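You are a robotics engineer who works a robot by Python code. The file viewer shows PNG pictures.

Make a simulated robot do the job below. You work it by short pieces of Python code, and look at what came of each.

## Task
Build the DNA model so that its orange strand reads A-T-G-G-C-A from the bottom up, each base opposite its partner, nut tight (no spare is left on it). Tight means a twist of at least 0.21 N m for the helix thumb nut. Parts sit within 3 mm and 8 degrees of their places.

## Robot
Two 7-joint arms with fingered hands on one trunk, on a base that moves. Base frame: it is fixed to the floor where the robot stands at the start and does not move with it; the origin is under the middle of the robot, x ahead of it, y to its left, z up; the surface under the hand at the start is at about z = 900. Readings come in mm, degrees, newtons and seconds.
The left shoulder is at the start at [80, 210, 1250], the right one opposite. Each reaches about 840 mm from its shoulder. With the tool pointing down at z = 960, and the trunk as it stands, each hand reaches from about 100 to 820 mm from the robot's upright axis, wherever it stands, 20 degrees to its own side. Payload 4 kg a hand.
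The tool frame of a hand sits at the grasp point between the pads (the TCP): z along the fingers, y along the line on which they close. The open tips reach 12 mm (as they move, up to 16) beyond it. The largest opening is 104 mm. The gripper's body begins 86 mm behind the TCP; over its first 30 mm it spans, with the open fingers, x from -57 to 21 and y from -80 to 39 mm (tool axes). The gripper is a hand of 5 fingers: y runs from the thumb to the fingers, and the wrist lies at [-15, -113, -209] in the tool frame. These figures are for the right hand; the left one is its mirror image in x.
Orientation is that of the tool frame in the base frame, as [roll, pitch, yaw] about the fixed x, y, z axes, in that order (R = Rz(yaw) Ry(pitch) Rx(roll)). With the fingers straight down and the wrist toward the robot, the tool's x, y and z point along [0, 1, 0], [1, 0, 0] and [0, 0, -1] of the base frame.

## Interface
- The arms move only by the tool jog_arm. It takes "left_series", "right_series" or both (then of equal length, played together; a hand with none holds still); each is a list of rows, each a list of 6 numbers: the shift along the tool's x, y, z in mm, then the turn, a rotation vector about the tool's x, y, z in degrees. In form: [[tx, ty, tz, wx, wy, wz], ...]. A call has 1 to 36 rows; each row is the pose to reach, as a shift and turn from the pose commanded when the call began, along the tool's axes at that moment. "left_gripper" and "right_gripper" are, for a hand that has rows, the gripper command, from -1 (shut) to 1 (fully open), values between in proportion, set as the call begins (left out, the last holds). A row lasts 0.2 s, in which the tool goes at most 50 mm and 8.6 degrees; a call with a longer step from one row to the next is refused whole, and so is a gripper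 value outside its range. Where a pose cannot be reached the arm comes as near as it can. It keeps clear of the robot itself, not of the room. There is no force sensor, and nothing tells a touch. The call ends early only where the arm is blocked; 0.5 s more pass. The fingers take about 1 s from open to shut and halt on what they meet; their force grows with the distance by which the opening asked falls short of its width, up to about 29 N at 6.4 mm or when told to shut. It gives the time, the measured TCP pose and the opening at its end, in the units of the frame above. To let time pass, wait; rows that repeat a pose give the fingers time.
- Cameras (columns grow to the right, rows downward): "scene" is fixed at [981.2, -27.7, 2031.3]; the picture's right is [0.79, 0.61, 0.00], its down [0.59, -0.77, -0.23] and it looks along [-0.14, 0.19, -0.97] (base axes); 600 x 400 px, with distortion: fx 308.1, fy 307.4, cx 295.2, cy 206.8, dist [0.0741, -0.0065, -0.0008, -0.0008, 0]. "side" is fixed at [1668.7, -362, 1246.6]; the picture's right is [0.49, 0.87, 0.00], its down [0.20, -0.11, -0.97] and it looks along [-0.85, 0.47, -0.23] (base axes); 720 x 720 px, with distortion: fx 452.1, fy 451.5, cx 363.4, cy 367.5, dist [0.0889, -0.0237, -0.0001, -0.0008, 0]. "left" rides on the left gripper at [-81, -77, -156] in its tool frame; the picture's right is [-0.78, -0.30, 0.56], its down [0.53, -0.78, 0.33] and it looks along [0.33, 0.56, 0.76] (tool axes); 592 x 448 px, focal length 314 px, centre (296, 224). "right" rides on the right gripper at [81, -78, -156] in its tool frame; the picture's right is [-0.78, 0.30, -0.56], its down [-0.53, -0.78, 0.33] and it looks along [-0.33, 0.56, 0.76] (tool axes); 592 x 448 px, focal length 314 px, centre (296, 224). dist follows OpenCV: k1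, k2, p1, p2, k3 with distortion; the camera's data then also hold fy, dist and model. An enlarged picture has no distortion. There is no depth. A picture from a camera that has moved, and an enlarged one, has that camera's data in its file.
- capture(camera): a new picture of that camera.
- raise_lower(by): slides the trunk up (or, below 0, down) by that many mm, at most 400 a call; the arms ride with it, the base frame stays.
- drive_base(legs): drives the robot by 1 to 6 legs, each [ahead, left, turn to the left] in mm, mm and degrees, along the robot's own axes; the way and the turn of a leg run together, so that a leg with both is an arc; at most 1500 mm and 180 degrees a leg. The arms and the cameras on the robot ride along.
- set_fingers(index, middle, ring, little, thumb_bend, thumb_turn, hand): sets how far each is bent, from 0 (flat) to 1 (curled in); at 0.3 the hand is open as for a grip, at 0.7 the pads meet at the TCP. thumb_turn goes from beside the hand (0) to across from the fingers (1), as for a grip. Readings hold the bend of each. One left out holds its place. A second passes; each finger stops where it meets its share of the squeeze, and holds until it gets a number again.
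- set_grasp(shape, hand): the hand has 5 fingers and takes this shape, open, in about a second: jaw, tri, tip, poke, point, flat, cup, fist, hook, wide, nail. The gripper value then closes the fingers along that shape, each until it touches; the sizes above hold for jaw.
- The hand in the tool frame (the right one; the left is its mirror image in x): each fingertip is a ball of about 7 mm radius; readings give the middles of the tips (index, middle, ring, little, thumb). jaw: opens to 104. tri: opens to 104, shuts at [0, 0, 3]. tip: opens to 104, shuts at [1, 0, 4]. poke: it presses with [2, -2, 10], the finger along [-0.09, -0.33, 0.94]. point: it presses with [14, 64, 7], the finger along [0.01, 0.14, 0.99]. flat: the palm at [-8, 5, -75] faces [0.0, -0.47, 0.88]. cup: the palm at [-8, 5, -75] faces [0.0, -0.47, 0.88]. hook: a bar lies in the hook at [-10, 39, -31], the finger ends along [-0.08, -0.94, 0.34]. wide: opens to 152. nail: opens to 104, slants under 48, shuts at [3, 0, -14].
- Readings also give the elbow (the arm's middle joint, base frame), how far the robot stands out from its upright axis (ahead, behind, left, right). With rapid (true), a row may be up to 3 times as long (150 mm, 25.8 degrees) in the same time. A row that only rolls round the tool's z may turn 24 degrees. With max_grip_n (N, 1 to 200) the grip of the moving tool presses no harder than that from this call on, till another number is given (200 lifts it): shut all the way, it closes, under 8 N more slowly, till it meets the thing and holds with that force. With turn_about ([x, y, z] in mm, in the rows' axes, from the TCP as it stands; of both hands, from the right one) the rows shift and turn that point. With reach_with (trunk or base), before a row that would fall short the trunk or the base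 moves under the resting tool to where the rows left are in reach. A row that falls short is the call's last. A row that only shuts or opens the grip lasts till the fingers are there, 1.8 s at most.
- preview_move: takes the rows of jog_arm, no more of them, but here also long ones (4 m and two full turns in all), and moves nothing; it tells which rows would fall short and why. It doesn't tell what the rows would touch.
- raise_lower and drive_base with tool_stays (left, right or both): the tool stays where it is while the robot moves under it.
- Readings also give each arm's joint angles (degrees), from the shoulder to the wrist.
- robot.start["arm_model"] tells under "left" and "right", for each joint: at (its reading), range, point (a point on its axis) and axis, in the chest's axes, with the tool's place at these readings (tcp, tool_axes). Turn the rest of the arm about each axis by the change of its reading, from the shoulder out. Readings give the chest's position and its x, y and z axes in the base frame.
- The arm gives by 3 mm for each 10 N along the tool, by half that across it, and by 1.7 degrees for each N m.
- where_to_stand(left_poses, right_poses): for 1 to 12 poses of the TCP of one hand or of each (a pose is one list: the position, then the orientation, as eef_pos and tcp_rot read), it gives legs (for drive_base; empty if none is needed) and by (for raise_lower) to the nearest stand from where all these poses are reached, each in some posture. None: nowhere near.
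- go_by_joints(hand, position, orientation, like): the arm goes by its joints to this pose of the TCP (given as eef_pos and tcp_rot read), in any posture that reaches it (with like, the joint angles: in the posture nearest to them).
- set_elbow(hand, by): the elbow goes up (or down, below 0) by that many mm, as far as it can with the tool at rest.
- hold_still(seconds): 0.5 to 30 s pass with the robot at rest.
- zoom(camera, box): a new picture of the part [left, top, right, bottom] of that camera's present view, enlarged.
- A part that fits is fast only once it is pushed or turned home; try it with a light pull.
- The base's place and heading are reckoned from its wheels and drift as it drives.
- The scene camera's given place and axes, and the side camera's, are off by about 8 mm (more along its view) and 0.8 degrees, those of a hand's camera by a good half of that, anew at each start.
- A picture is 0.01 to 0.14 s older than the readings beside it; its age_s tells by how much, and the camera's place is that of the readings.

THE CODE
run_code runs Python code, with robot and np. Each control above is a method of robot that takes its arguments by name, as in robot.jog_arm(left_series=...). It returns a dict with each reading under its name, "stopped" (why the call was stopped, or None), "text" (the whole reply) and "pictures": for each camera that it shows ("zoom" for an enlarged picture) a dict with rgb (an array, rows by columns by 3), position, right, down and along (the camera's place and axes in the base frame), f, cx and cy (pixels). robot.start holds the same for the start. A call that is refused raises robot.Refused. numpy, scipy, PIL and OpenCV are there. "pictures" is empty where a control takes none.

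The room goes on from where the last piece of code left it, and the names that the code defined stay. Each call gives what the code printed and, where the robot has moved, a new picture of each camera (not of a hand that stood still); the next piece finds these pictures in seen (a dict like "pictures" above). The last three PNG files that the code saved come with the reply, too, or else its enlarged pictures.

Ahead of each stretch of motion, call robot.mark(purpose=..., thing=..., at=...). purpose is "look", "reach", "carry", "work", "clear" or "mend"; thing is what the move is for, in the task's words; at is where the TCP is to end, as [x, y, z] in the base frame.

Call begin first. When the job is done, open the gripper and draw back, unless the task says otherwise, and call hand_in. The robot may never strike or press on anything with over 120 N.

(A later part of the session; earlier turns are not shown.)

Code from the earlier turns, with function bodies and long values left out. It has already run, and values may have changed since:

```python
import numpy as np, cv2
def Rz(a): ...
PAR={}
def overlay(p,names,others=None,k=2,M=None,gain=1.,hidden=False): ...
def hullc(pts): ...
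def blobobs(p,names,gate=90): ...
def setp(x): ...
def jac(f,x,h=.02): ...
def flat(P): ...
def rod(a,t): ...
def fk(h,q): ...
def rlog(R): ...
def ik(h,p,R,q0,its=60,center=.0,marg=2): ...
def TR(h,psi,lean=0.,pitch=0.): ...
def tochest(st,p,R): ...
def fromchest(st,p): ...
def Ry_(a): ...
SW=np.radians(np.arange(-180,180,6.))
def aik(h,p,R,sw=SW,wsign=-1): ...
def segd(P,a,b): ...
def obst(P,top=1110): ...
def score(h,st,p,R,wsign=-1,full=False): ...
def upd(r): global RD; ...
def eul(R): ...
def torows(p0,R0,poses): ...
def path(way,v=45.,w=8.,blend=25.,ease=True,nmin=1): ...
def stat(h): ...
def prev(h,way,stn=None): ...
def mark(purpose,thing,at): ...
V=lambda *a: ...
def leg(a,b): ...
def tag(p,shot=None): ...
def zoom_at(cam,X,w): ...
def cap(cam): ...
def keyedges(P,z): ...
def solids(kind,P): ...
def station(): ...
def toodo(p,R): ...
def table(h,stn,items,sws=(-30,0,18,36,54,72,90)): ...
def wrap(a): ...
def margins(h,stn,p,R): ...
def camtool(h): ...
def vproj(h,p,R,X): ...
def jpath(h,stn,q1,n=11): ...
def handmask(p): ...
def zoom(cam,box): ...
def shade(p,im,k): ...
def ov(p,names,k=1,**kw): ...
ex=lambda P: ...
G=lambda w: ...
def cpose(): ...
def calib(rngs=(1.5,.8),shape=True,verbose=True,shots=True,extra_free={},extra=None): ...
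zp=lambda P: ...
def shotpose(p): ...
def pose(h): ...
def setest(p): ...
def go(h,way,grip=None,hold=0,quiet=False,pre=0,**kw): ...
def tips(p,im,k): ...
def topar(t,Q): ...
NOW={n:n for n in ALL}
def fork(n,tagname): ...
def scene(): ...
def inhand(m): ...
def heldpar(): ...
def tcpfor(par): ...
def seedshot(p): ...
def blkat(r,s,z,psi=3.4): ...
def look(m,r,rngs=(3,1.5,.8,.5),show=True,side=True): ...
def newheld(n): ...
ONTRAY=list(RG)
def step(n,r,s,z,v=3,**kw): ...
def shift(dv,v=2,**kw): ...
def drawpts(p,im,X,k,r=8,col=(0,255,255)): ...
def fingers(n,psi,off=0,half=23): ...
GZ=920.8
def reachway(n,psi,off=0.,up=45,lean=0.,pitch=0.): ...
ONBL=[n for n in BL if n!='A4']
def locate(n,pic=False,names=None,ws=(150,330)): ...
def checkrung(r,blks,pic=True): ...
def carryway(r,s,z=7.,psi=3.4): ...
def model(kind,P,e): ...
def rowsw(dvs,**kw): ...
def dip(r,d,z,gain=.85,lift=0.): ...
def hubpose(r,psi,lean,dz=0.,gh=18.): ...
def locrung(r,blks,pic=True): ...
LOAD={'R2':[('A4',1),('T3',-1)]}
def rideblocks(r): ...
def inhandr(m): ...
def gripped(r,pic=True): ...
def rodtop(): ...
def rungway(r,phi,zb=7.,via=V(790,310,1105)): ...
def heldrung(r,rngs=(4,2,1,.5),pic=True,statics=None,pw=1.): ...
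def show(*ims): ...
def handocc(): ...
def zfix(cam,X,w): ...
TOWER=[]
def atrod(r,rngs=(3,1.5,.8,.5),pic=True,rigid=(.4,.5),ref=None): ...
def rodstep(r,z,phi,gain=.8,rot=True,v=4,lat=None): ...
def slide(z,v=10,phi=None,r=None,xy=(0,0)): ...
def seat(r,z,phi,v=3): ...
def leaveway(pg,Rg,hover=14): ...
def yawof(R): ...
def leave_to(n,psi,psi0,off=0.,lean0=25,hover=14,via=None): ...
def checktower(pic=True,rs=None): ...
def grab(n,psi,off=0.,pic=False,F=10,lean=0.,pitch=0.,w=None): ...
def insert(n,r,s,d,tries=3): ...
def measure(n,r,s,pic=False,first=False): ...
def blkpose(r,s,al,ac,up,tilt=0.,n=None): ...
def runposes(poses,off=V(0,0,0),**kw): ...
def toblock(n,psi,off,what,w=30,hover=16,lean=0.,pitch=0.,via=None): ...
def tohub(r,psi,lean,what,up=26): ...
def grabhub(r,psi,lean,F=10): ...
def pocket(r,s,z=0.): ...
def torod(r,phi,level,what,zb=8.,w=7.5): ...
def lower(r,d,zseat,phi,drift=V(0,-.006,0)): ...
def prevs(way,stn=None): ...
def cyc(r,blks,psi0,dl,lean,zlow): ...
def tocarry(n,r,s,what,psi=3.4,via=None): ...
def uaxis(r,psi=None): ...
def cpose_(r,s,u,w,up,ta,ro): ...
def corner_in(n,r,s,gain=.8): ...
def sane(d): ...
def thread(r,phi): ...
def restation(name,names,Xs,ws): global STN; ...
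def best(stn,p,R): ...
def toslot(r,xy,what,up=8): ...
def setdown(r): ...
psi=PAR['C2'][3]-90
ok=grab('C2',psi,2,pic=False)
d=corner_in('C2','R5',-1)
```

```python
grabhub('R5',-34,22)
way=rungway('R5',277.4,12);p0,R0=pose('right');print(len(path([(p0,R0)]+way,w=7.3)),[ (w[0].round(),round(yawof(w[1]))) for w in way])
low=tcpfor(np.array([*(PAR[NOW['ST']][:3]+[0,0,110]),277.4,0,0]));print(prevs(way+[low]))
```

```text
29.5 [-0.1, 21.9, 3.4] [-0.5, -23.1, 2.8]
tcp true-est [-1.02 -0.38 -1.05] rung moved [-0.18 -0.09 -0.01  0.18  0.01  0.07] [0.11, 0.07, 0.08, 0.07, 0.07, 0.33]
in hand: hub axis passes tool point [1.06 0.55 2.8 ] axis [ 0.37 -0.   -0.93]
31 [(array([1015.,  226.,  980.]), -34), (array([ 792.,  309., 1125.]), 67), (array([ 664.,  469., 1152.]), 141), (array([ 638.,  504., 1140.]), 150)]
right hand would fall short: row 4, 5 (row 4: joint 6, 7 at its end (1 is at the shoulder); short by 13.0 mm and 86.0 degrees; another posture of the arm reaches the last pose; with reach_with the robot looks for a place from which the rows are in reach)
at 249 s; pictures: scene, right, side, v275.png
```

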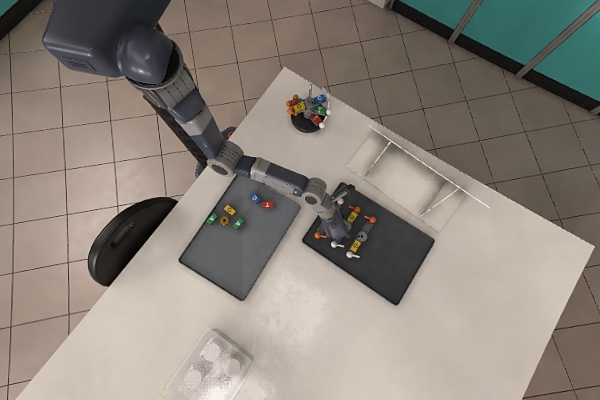

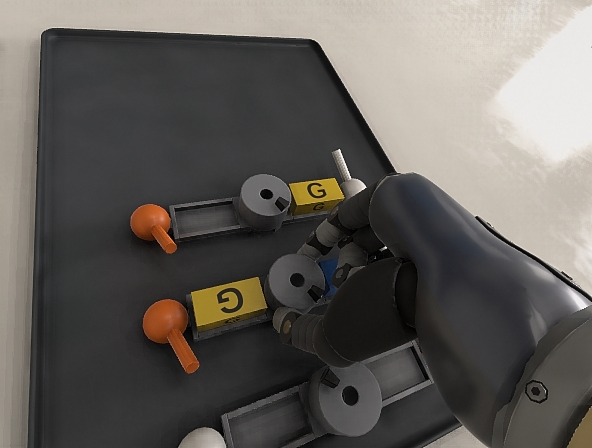

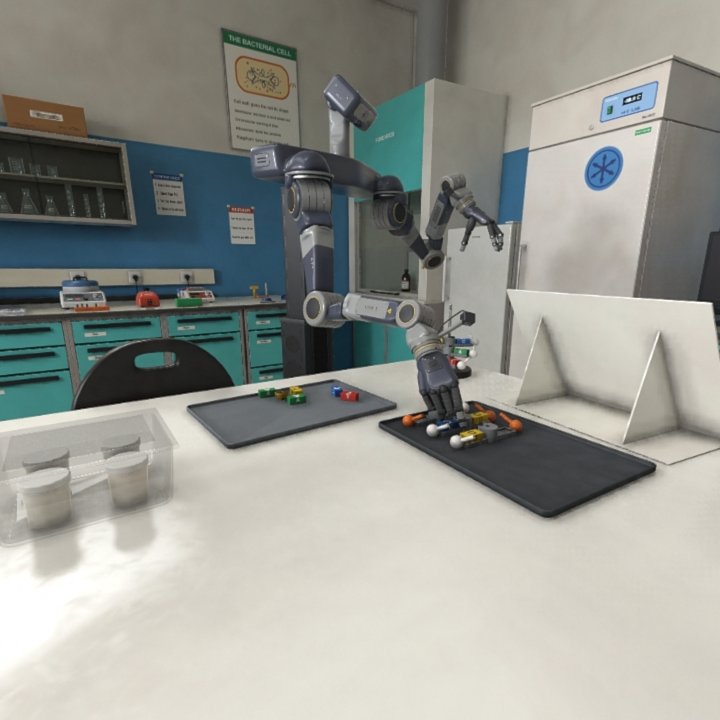

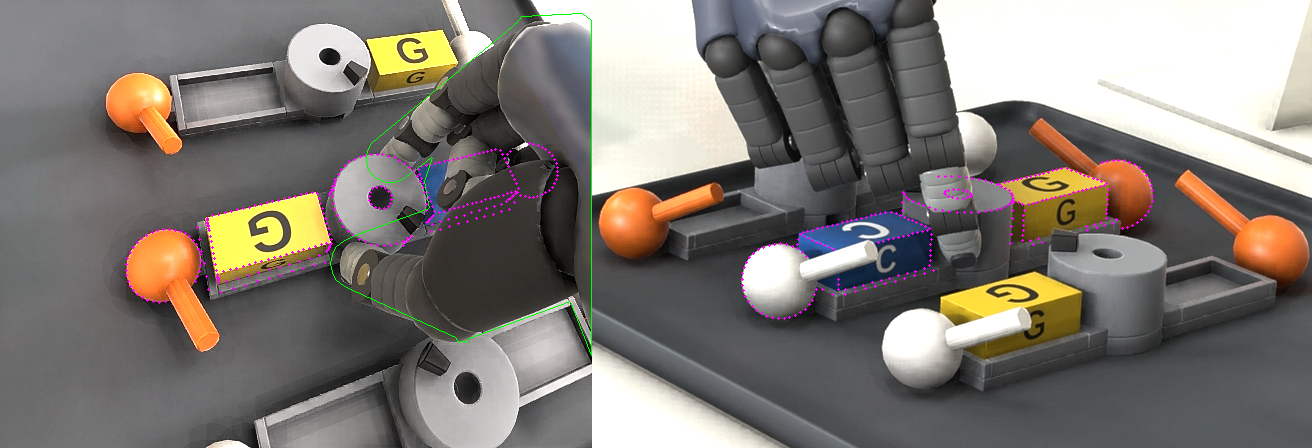

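```python
def mapway(ps,stn=None,step=2):
    stn=stn or station()
    for i in range(0,len(ps),step):
        p,R=ps[i];r=score('right',stn,p,R,-1,True)
        if r is None: print(i,'out');continue
        sc,q,E,m,cl=r;sel=[np.abs(np.degrees(SW)-s).argmin() for s in range(-60,151,15)]
        print('%2d %s psi%4d |'%(i,p.round().astype(int),yawof(R)),' '.join('%4d'%m[j] for j in sel),'| q4 %d'%q[0,3])
print(' '*30,' '.join('%4d'%s for s in range(-60,151,15)))
ps=path([(p0,R0)]+way,w=7.3);mapway(ps)
def fullprev(ps,extra=[]):
    p0,R0=pose('right');return robot.preview_move(right_series=torows(p0,R0,list(ps)+list(extra)))['text'].split('\n')[0]
print(fullprev(ps,[low]))
```

```text
-60  -45  -30  -15    0   15   30   45   60   75   90  105  120  135  150
 0 [1015  226  932] psi -34 |   62   74   71   67   65   64   59   54   50   50   38   29   15    6   -8 | q4 63
 2 [1014  226  972] psi -33 |   63   68   64   60   58   57   56   52   48   48   39   30   17    7   -6 | q4 70
 4 [988 235 997] psi -22 |   60   60   57   55   54   54   50   44   41   41   38   30   17    8   -6 | q4 79
 6 [ 957  247 1018] psi  -7 |   51   48   47   47   48   50   43   37   34   34   37   30   18    9   -5 | q4 86
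 8 [ 925  259 1038] psi   6 |   37   35   35   37   40   43   38   33   30   30   33   31   19   10   -4 | q4 90
10 [ 893  271 1059] psi  21 |   23   22   23   26   30   35   38   31   28   28   30   33   21   12   -3 | q4 93
12 [ 862  283 1080] psi  35 |   11   10   11   15   20   26   36   33   28   28   30   33   23    0   -1 | q4 94
14 [ 830  294 1100] psi  49 |    0   -1    0    5   10   17   28   36   31   30   31   34   21   -6    0 | q4 95
16 [ 798  307 1120] psi  64 |   -9  -11  -10   -4    1    8   20   28   35   34   34   33   13   -6    1 | q4 94
18 [ 772  333 1129] psi  78 |  -14  -17  -15   -9   -3    3   15   23   36   41   41   32   10   -6    1 | q4 92
20 [ 747  365 1135] psi  93 |  -17  -20  -19  -13   -7    0   10   19   31   39   40   29    8   -6   -1 | q4 88
22 [ 722  396 1140] psi 107 |  -19  -23  -22  -17  -11   -4    6   14   26   34   38   26    7   -6   -4 | q4 83
24 [ 697  427 1145] psi 121 |  -21  -24  -24  -19  -14   -8    2   10   21   28   36   25    7   -5   -6 | q4 77
26 [ 672  458 1151] psi 136 |  -21  -25  -25  -21  -16  -11   -1    5   15   22   30   24    7   -4   -9 | q4 69
28 [ 650  487 1146] psi 145 |  -20  -23  -23  -20  -16  -11   -2    3   12   18   26   24    7   -3  -10 | q4 62
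30 [ 638  504 1140] psi 150 |  -18  -21  -22  -19  -15  -10   -2    3   11   17   24   24    8   -3  -11 | q4 58
right hand would fall short: row 29, 30, 31, 32 (row 29: joint 6, 7 at its end (1 is at the shoulder); short by 6.0 mm and 87.0 degrees; another posture of the arm reaches the last pose; with reach_with the robot looks for a place from which the rows are in reach)
at 249 s; pictures: scene, side
```

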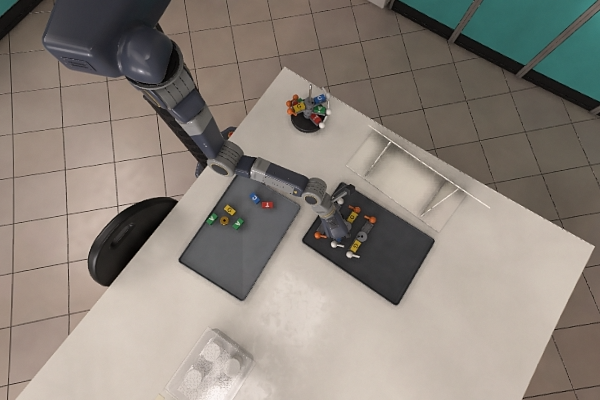

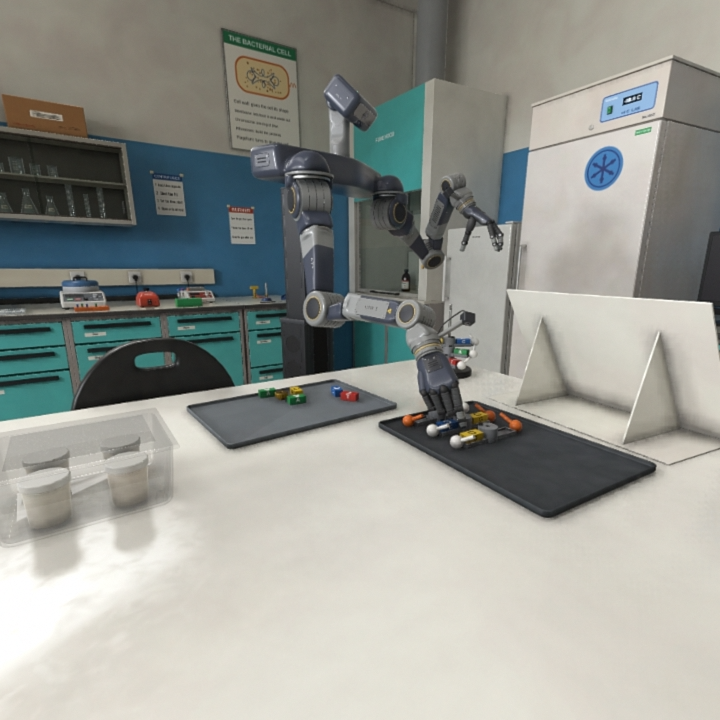

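```python
_torows0=torows
def torows(p0,R0,poses):
    rows=[list(r) for r in _torows0(p0,R0,poses)];last=np.zeros(3)
    for r in rows:
        v=np.array(r[3:]);n=np.linalg.norm(v)
        if n>1e-6:
            c=[v*(1+360*k/n) for k in (-1,0,1)];v=min(c,key=lambda x:np.linalg.norm(x-last))
        r[3:]=[float(x) for x in v];last=v
    return rows
print(torows(p0,R0,ps)[-4:])
print(fullprev(ps,[low]))
```

```text
[[89.11334233528542, -432.47343361196823, -206.08393342445362, 65.65422734059773, -0.12820205558165787, -163.54089563175657], [93.06127165088803, -448.77225839114874, -199.99406229541304, 67.1191478129082, -0.13286323998345084, -167.18074137198707], [96.30866488645358, -462.7375207633421, -194.22986924338537, 68.30250187742992, -0.13668557559210173, -170.12069605657837], [97.5041371502261, -467.87859319011795, -192.10788018420402, 68.73814856890837, -0.13810608792716178, -171.20295964639308]]
every row is in reach
at 249 s; pictures: scene, side
```

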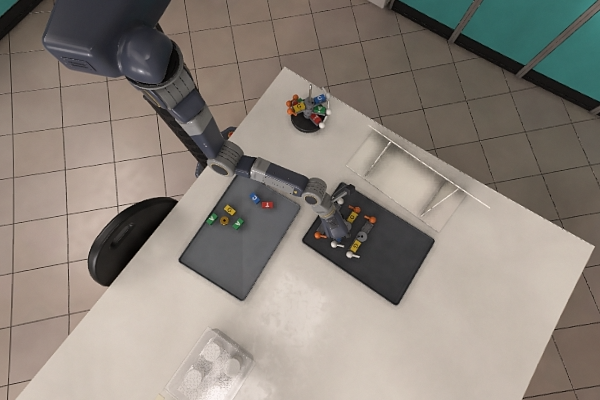

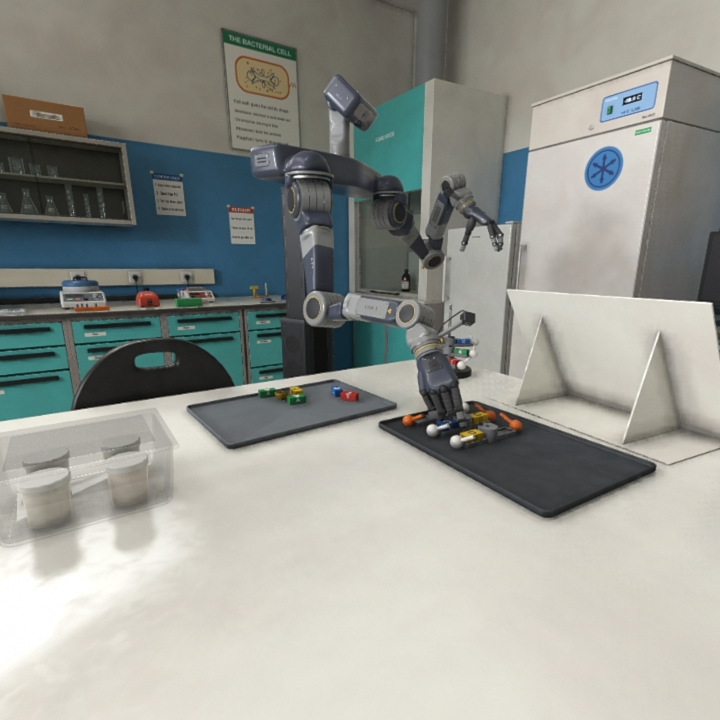

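```python
def torod(r,phi,level,what,zb=12.,w=7.3):
    way=rungway(r,phi,zb);low=tcpfor(np.array([*(PAR[NOW['ST']][:3]+[0,0,30+26.9*(level-1)]),phi,0,0]))
    p0,R0=pose('right');ps=path([(p0,R0)]+way,w=w);t=fullprev(ps,[low] if len(ps)<36 else [])
    if not t.startswith('every'): print(t);return None
    mark('carry',what,low[0]);ONTRAY.remove(r);go('right',way,w=w)
    return atrod(r,rngs=(4,2.5,1.5,.8,.5))[0]
d=torod('R5',277.4,4,'fourth rung (G-C) onto the rod');print(d)
```

```text
right t 256.7 tcp [ 638.47  503.8  1140.44] psi 150.3 w 29.4 q [   4   68  -61   60   98 -106  -57] elb [ 717  241 1264] chest [294.8, 295.2, 1385.3]
   rows 31 reading-target [0.06 0.95 0.86] [ 0.21 -0.22 -0.21]
stand [-0.23  0.15] tcp true-est [ 0.33 -1.34  1.67] [ 0.   -0.29 -0.25] | bore off rod [ 0.5  -0.93] bottom 221.04 (tip 208.0) yaw 277.29 tilt [ 1.4  -0.77] sd [0.16, 0.13, 0.07, 0.08, 0.08, 0.26]
in hand: hub axis passes tool point [0.91 0.6  3.39] axis [ 0.4  -0.01 -0.92]
[  0.5   -0.93 221.04]
at 257 s; pictures: scene, right, side, v281.png
```

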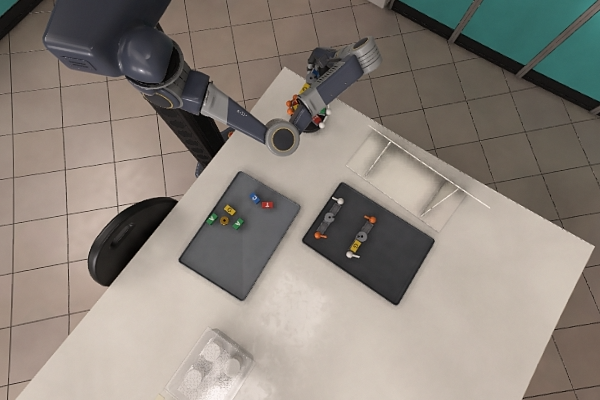

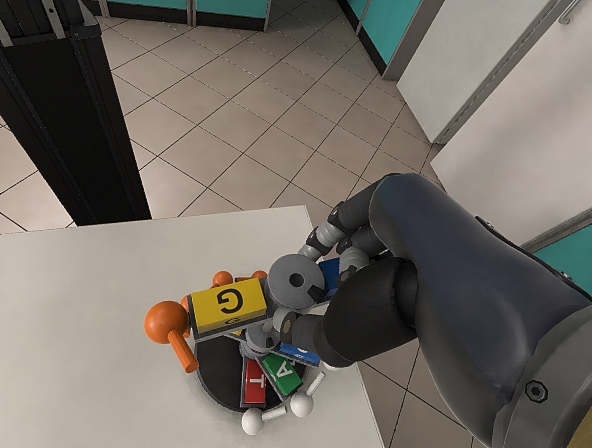

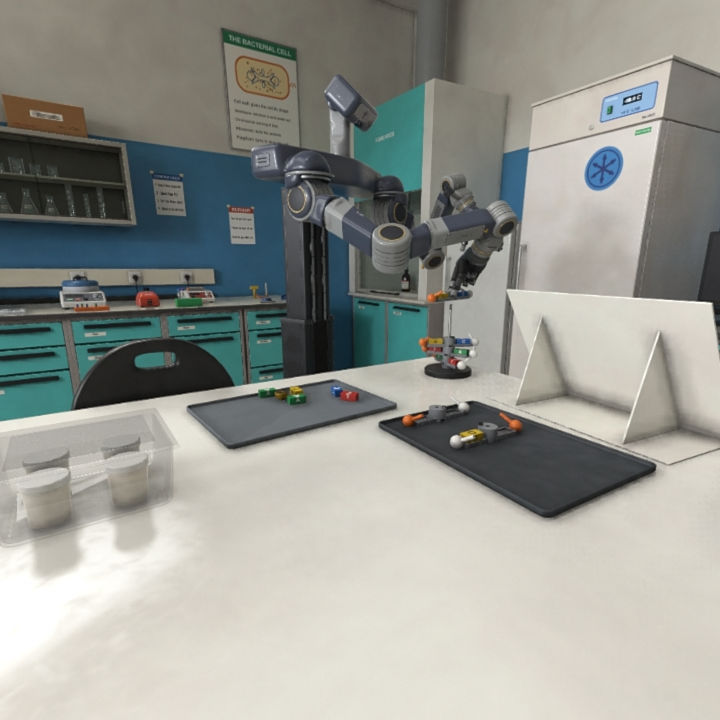

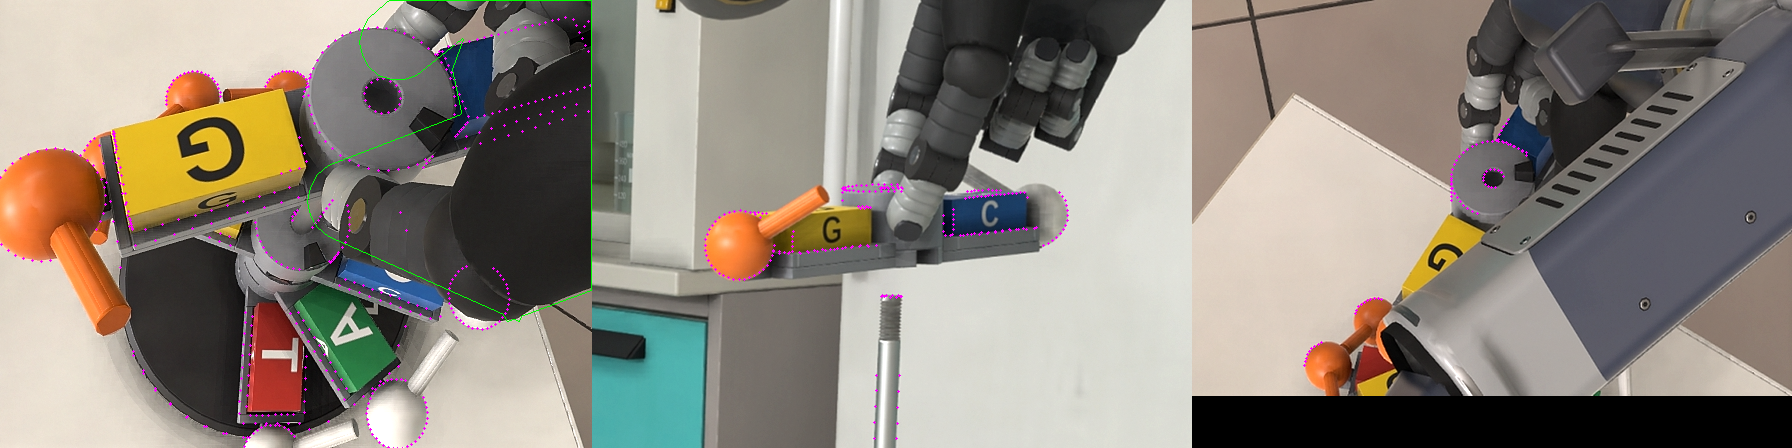

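```python
d=thread('R5',277.4);print(d)
```

```text
cmd [ -0.1    1.21 -10.79] [-1.4   0.77  0.11] [2.3, 66.9, -61.3, 57.3, 98.0, -106.2, -58.6] 29.4
stand [-0.21  0.15] tcp true-est [ 0.02  0.14 -0.8 ] [0.02 0.06 0.07] | bore off rod [0.18 0.09] bottom 209.25 (tip 208.0) yaw 277.44 tilt [ 0.39 -0.37] sd [0.16, 0.13, 0.08, 0.08, 0.08, 0.27]
in hand: hub axis passes tool point [0.79 0.7  3.62] axis [ 0.4  -0.   -0.91]
cmd [ -0.07  -0.04 -16.  ] [2.4, 65.5, -61.9, 56.6, 96.8, -105.3, -60.3]
stand [-0.24  0.17] tcp true-est [ 0.34 -0.55  0.49] [-0.02  0.04 -0.01] | bore off rod [0.44 0.28] bottom 193.59 (tip 208.0) yaw 277.85 tilt [ 1.58 -1.04] sd [0.17, 0.13, 0.08, 0.09, 0.09, 0.31]
in hand: hub axis passes tool point [0.5  1.09 3.67] axis [ 0.43 -0.   -0.9 ]
went down 15.664958978698223
[  0.44   0.28 193.59]
at 259 s; pictures: scene, right, side, 881_zoom.png, 882_zoom.png, 883_zoom.png
```

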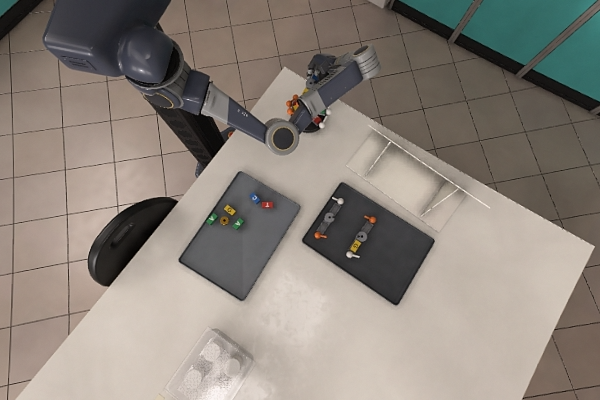

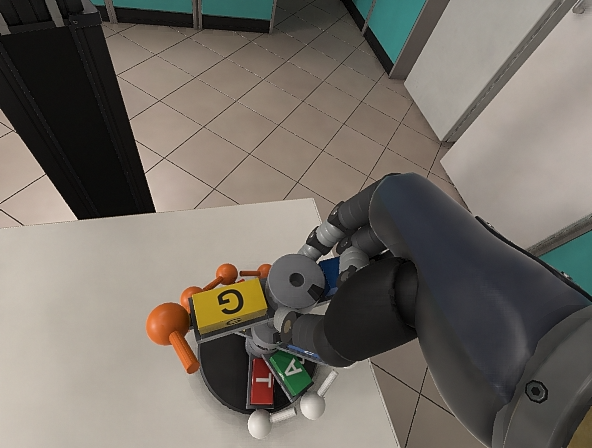

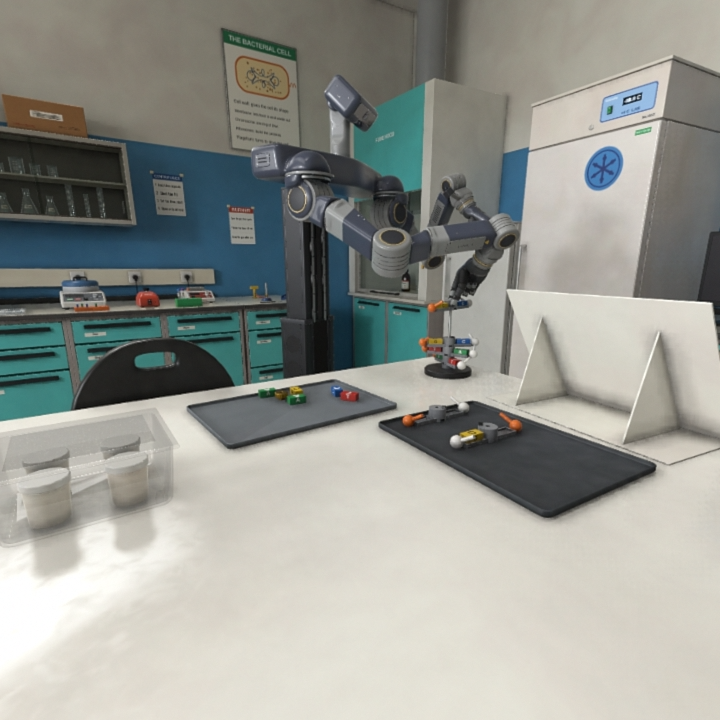

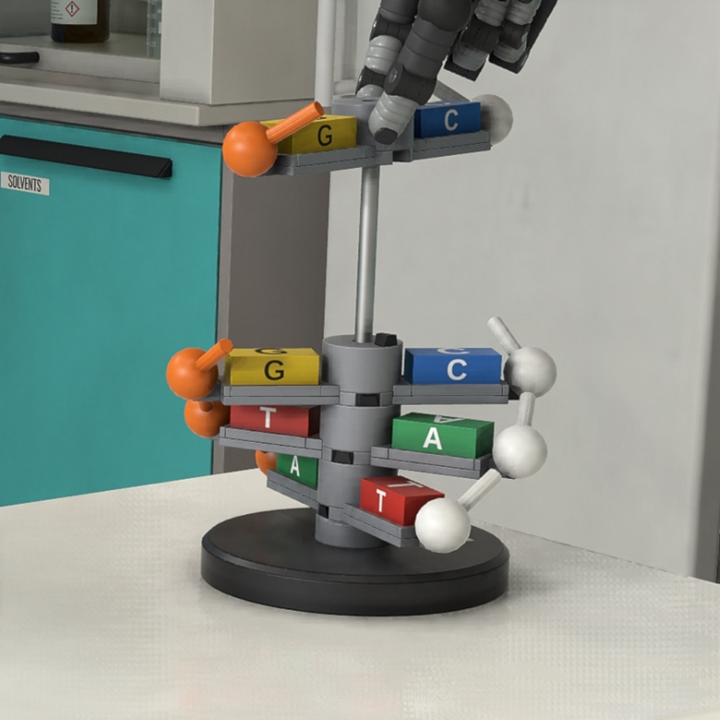

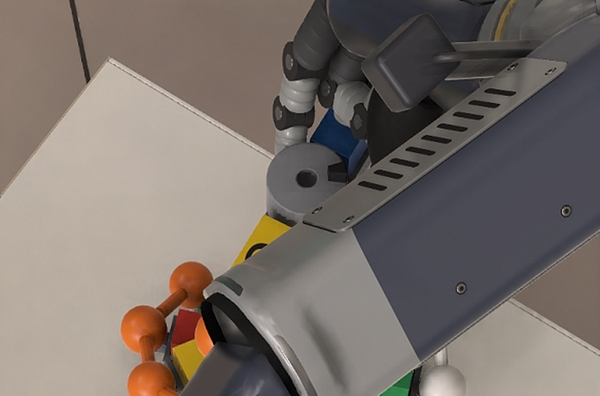

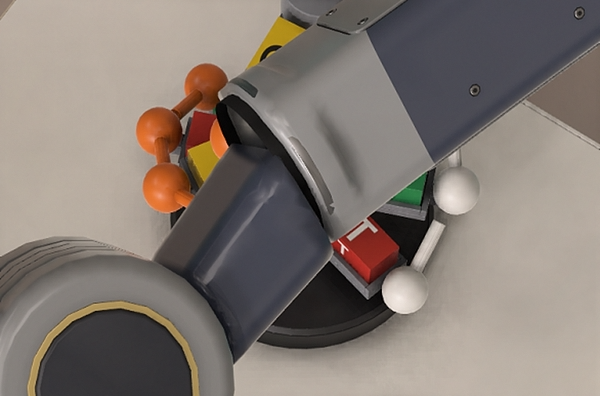

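```python
d=lower('R5',d,111.7,277.5);print(d)
```

```text
[1.0, 59.9, -65.0, 50.3, 92.8, -99.7, -68.7] [696.0, 241.0, 1228.1]
stand [-0.16  0.09] tcp true-est [-0.51  0.87 -0.9 ] [ 0.06 -0.08  0.07] | bore off rod [-0.28 -0.16] bottom 119.37 (tip 208.0) yaw 276.17 tilt [-0.03 -1.67] sd [0.15, 0.1, 0.08, 0.09, 0.08, 0.36]
in hand: hub axis passes tool point [0.69 1.08 3.66] axis [ 0.41  0.02 -0.91]
cmd [ 0.12  0.11 -8.87] [0.0, 59.8, -65.1, 48.2, 92.5, -99.7, -70.9] 28.7
stand [-0.03  0.09] tcp true-est [0.46 0.03 1.07] [-0.05  0.01  0.18] | bore off rod [0.02 0.12] bottom 111.58 (tip 208.0) yaw 277.96 tilt [ 0.36 -0.87] sd [0.14, 0.09, 0.09, 0.09, 0.1, 0.35]
in hand: hub axis passes tool point [0.68 1.15 3.64] axis [ 0.41  0.01 -0.91]
[  0.02   0.12 111.58]
at 262 s; pictures: scene, right, side, v302.png
```

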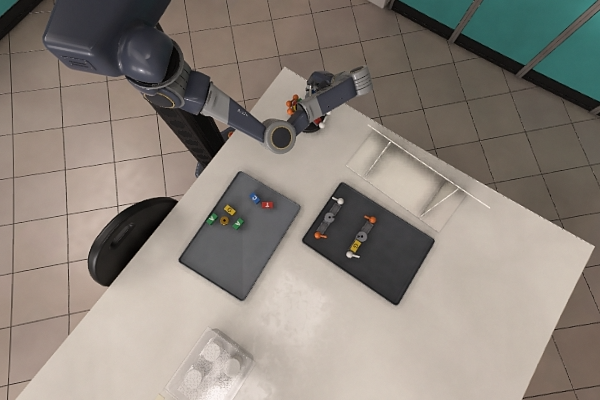

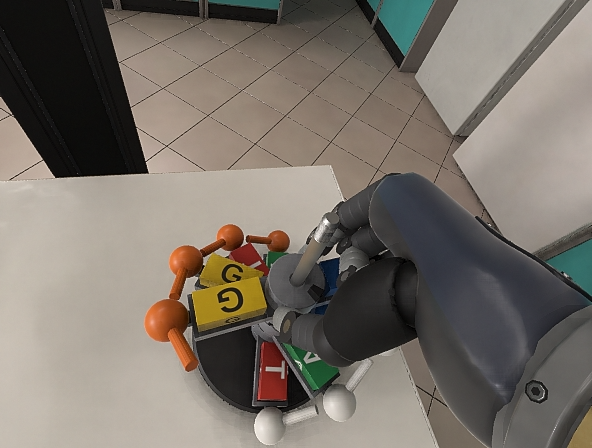

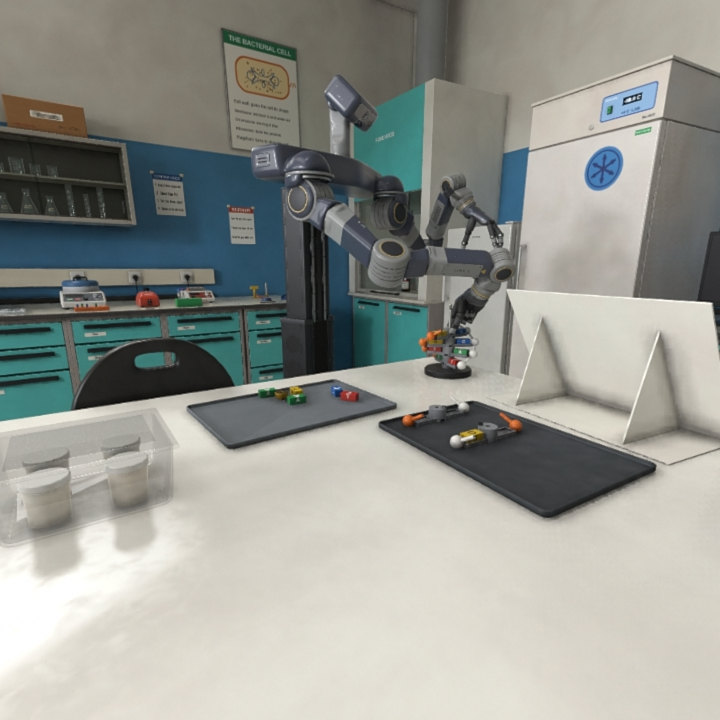

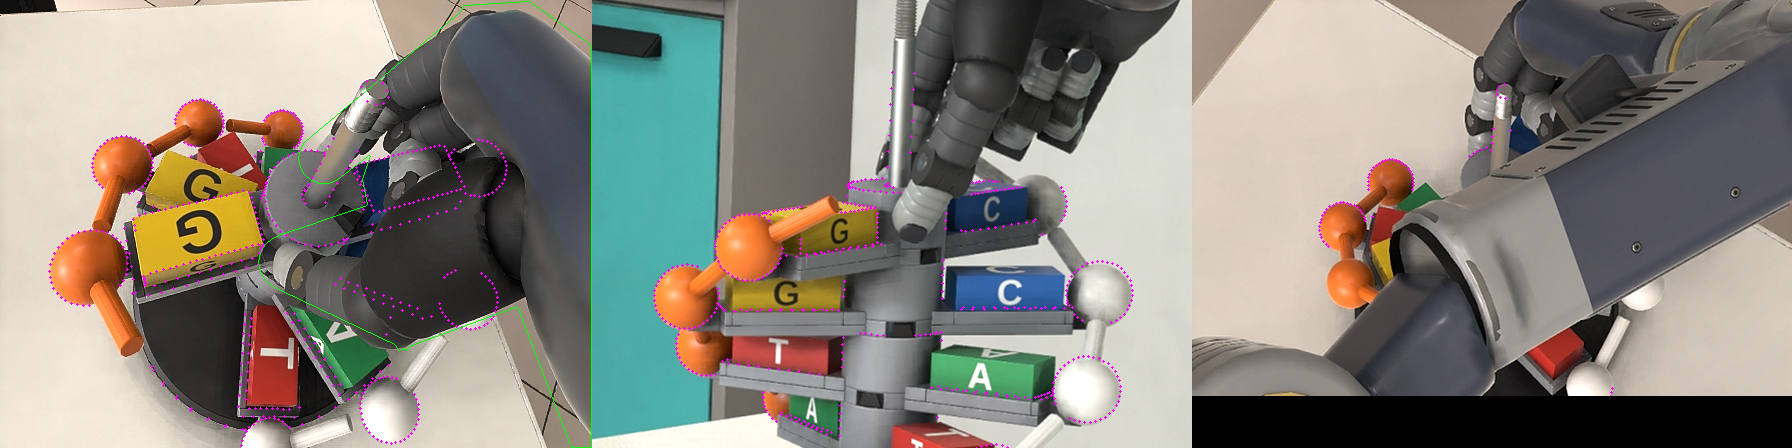

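```python
st=station()
print(' '*30,' '.join('%4d'%s for s in range(-60,151,15)))
for psi in (79.1,-100.9):
  for lean,pitch in ((0,0),(15,0),(-15,0),(-25,0),(0,10),(0,-10),(-15,10),(-15,-10),(15,10),(15,-10)):
    print(lean,pitch,end=' ');mapway([(V(*PAR['C1'][:2],GZ),TR('right',psi,lean,pitch))])
print(TR('right',0,0,10))
```

```text
-60  -45  -30  -15    0   15   30   45   60   75   90  105  120  135  150
0 0  0 [684 108 921] psi  79 |    2   -1   -1    2  -33  -63  -44  -37  -28  -23  -14   -8    2    0  -12 | q4 97
15 0  0 [684 108 921] psi  79 |   -1   -6   -6   -4    0   -4  -16  -16  -13   -9   -3    1    9    1  -15 | q4 86
-15 0  0 [684 108 921] psi  79 |    3    3    5   -4  -33  -41  -72  -59  -45  -37  -26  -18   -6   -7  -14 | q4 104
-25 0  0 [684 108 921] psi  79 |   -7    6    3  -14  -33  -25  -56  -71  -57  -48  -35  -26  -14   -7  -16 | q4 107
0 10  0 [684 108 921] psi  79 |   10    6    5    7  -33  -65  -41  -33  -23  -17   -8   -1    5    0  -11 | q4 102
0 -10  0 [684 108 921] psi  79 |   -5   -7   -7   -2  -33  -54  -44  -39  -31  -26  -18  -12   -2   -1  -12 | q4 91
-15 10  0 [684 108 921] psi  76 |   10   13    9  -10  -33  -44  -69  -56  -40  -31  -19  -11    0   -5  -15 | q4 110
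-15 -10  0 [684 108 921] psi  81 |   -4   -5   -3    2  -33  -45  -70  -59  -46  -39  -29  -22  -11  -12  -14 | q4 97
15 10  0 [684 108 921] psi  81 |    4   -1   -2   -2    0   -2  -12  -11   -8   -4    2    7    9    2  -10 | q4 90
15 -10  0 [684 108 921] psi  76 |   -6  -10  -10   -7   -2   -3  -19  -19  -17  -13   -7   -2    5    1  -11 | q4 81
0 0  0 [684 108 921] psi-100 |   26   27   17  -10  -64  -28   -3   -3    1    1   -7   -1    4   -2  -13 | q4 101
15 0  0 [684 108 921] psi-100 |   14    4   -9  -41  -72  -42  -10    2   -5    0    9    5   -1   -6  -15 | q4 105
-15 0  0 [684 108 921] psi-100 |   31   18   10    0   -4   -8  -10   -8   -3    2    8    5    2    0  -11 | q4 92
-25 0  0 [684 108 921] psi-100 |   24   12    5   -4   -9  -12  -13  -12   -5    0   10   17    9    2  -10 | q4 84
0 10  0 [684 108 921] psi-100 |   23   24   20  -10  -55  -45  -14   -3    8    7   -3   -6    1   -2  -13 | q4 106
0 -10  0 [684 108 921] psi-100 |   29   24   16   -3  -70   -7  -10  -10   -6   -2   -4    0    4   -2  -13 | q4 94
-15 10  0 [684 108 921] psi-103 |   31   18   11    2   -2   -5   -5   -3    3    9   13    9    6    1  -10 | q4 96
-15 -10  0 [684 108 921] psi -98 |   29   17    9   -1   -6  -11  -14  -13   -8   -3    5    2    0    0  -11 | q4 86
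15 10  0 [684 108 921] psi -98 |    9    6   -6  -37  -62  -57  -27  -12    1   -7    5    3   -3   -8  -16 | q4 111
15 -10  0 [684 108 921] psi-103 |   19    6   -5  -38  -67  -27   -6   -7   -6   -1    7    8    0   -5  -15 | q4 97
[[ 0.    0.98 -0.17]
 [ 1.    0.    0.  ]
 [ 0.   -0.17 -0.98]]
at 262 s; pictures: none, as the robot has not moved
```

```python
p0,R0=pose('right');xi=R0[:,0].copy();xi[2]=0;xi/=np.linalg.norm(xi)
psi=PAR['C1'][3]-270;off=-2
pg=V(*PAR['C1'][:2],GZ)+Rz(psi+90)@V(off,0,0);Rg=TR('right',psi)
p1=p0+[0,0,28]-xi*8;p2=p0-xi*58;p2[2]=1100
W1=[(p1,R0,15),(p2,R0,35),(V(760,420,1110),TR('right',85,15)),(V(815,235,1025),TR('right',-20,0))]
W2=[(pg+[0,0,55],Rg),(pg+[0,0,17],Rg,20)]
ps1=path([(p0,R0)]+W1);ps2=path([W1[-1][:2]]+W2);print(len(ps1),len(ps2))
print(fullprev((ps1+ps2)[::2],[(pg,Rg)]))
print(' '*30,' '.join('%4d'%s for s in range(-60,151,15)));mapway(ps1+ps2,step=3)
cap('scene');z=zoom_at('scene',V(690,60,915),110);im=overlay(z,[NOW[q] for q in ONBL]+['N'],k=1,gain=1.3);show(drawpts(z,im,fingers('C1',psi,off,23),1))
```

```text
27 14
every row is in reach
                                -60  -45  -30  -15    0   15   30   45   60   75   90  105  120  135  150
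 0 [ 639  505 1038] psi 151 |   -6   -9   -9   -7   -5   -1    4    9   16   21   28   28   11    0  -13 | q4 48
 3 [ 659  540 1087] psi 151 |   -6   -8   -8   -6   -4   -2    2    6   12   15   20   23    9   -2  -12 | q4 36
 6 [ 694  515 1103] psi 132 |   -7   -9   -9   -6   -3    0    7   13   21   26   33   25    8   -4   -8 | q4 54
 9 [ 727  467 1106] psi 108 |   -6   -9   -8   -4    0    5   15   22   33   40   42   31   10   -4   -3 | q4 74
12 [ 759  420 1108] psi  84 |   -2   -4   -3    0    5   11   22   30   43   51   42   33   20    0    0 | q4 90
15 [ 773  377 1090] psi  60 |    8    5    5    8   12   17   27   35   45   45   43   34   21   13    0 | q4 103
18 [ 785  335 1071] psi  37 |   23   18   17   17   19   23   30   36   36   37   40   33   22   14    0 | q4 111
21 [ 798  294 1052] psi  13 |   39   33   30   27   26   26   29   31   33   35   35   29   19   11   -2 | q4 115
24 [ 810  252 1033] psi -10 |   41   38   37   31   27   24   22   23   25   28   32   26   16    9   -4 | q4 113
27 [ 811  231 1024] psi -22 |   39   36   35   30   25   21   18   17   18   21   27   25   15    7   -5 | q4 111
30 [ 774  196 1010] psi -44 |   33   28   24   20   16   11    5    4    5    8   15   22   13    5   -7 | q4 112
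33 [736 160 996] psi -68 |   32   25   20    6  -72    0   -4   -5   -3    0    9    7    0   -4   -8 | q4 111
36 [697 123 982] psi -91 |   33   25   16    0  -67   -9  -11  -11   -7   -1   -4   -6    0    1   -9 | q4 110
39 [682 109 944] psi-100 |   28   26   17   -8  -64  -25   -7   -7   -2    0   -6   -1    4    0  -12 | q4 105
at 262 s; pictures: scene, side, v303.png
```

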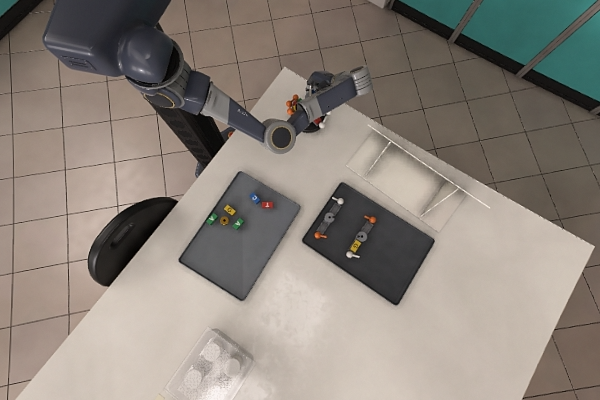

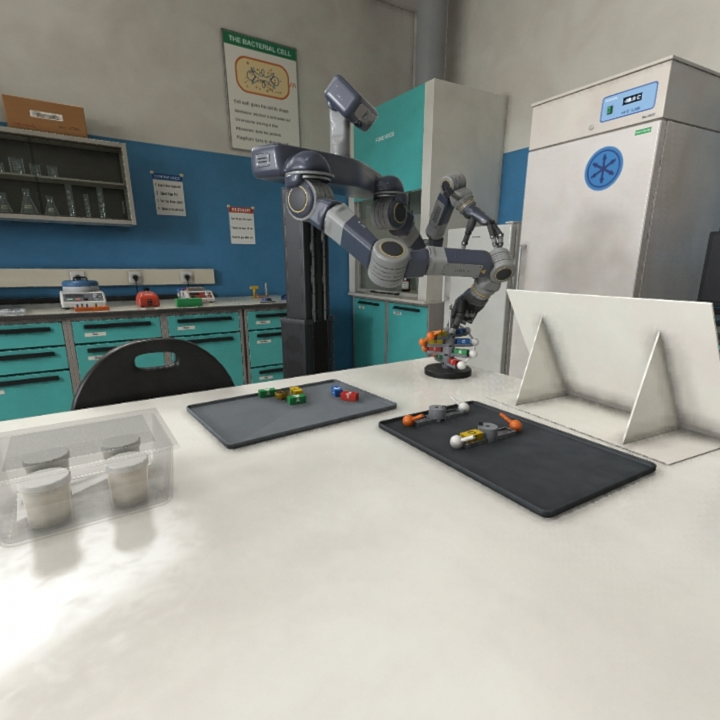

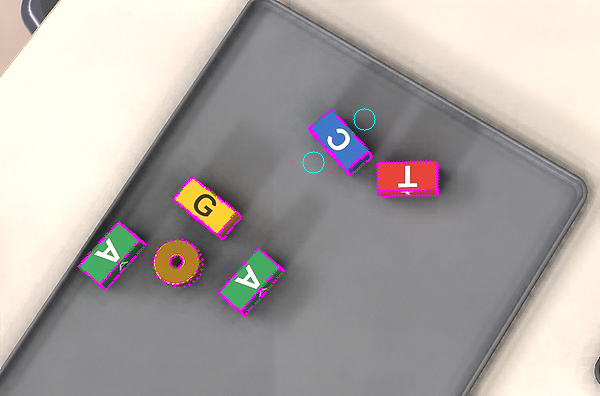

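```python
W1[-1]=(V(835,235,1015),TR('right',-35,0))
mark('clear','fourth rung',p2);go('right',W1,grip=G(46),pre=2);TOWER.append('R5')
cap('side');cap('scene');checktower(rs=['R4','R5'])
p0,R0=pose('right');ps2=path([(p0,R0)]+W2);print(fullprev(ps2,[(pg,Rg)]));table('right',station(),[('now',p0,R0)],sws=(-54,-36,-18,0,18,36,54))
```

```text
right t 269.5 tcp [ 835.  235. 1015.] psi -35.0 w 46.5 q [  56   24  -71  103  -14 -101   74] elb [ 554   72 1109] chest [293.8, 293.9, 1385.8]
   rows 31 reading-target [-1.47 -0.09 -1.  ] [ 0.52 -0.12 -0.11]
stand [-0.05 -0.03]
R4 off [-0.36  0.08 84.92] yaw 241.7 [-0.28 -0.79] [('G3', array([ 0.1, -0.8, -0.4])), ('C3', array([-0.3,  0.3,  0.3]))]
R5 off [  0.06   0.1  111.73] yaw 278.1 [ 0.3  -1.06] [('G2', array([ 0.2, -0. ,  0.5])), ('C2', array([0.4, 0. , 0.4]))]
every row is in reach
now
    sw -54 m 45 cl 73 [-62  46  93 102 -62 -63  27] [ 445  358 1177]
    sw -36 m 40 cl 86 [-60  32  80 102 -54 -74  35] [ 449  298 1129]
    sw -18 m 29 cl 104 [-49  19  59 102 -44 -85  44] [ 467  230 1098]
    sw 0 m 21 cl 121 [  0  11   0 102 -33 -94  55] [ 498  160 1088]
    sw 18 m 15 cl 117 [  48   19  -59  102  -20 -100   68] [ 539   96 1098]
    sw 36 m 11 cl 114 [  60   32  -80  102   -6 -103   82] [ 586   44 1129]
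    sw 54 m 12 cl 127 [  61   46  -93  102    9 -103   96] [ 634    8 1177]
at 269 s; pictures: scene, right, side, v310.png
```

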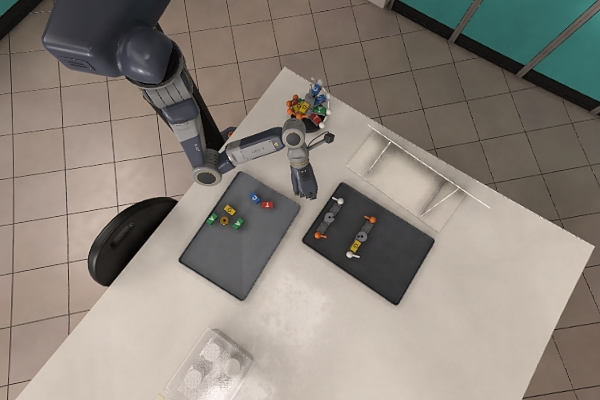

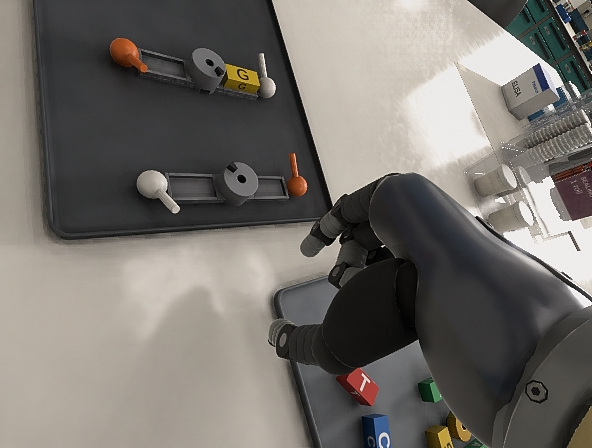

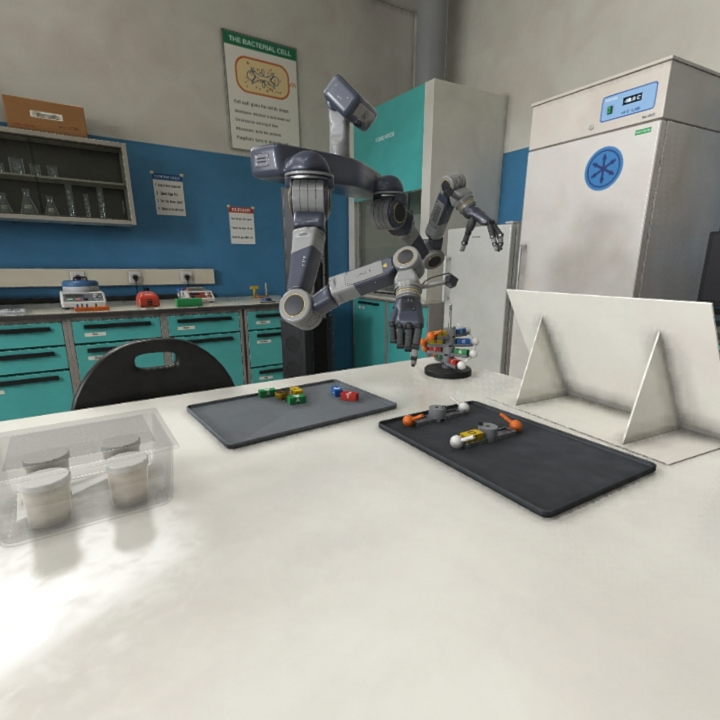

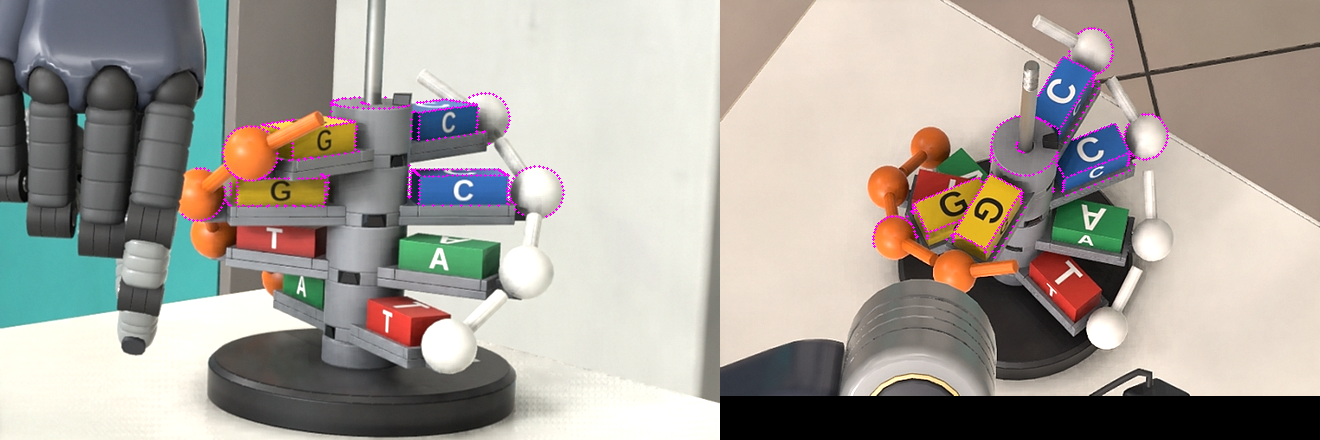

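```python
mark('reach','base C',pg);go('right',W2,grip=G(30));locate('C1',True);print(pose('right')[0]-pg)
```

```text
right t 272.2 tcp [681.78 108.55 937.8 ] psi -100.9 w 29.5 q [  78  -16  -56  104  -50 -103  100] elb [ 386  205 1104] chest [293.4, 293.6, 1385.2]
   rows 12 reading-target [-1.13 -0.07 -3.2 ] [ 0.08 -0.12 -0.09]
tcp true-est [-0.41 -1.14 -3.15] [ 0.11 -0.21 -0.17] shot [-1.08 -0.17 -0.28 -0.01 -0.09 -0.  ] sd [0.37, 0.27, 0.37] med 0.099
[-0.41 -1.14 13.85]
at 272 s; pictures: scene, right, side, v311.png
```

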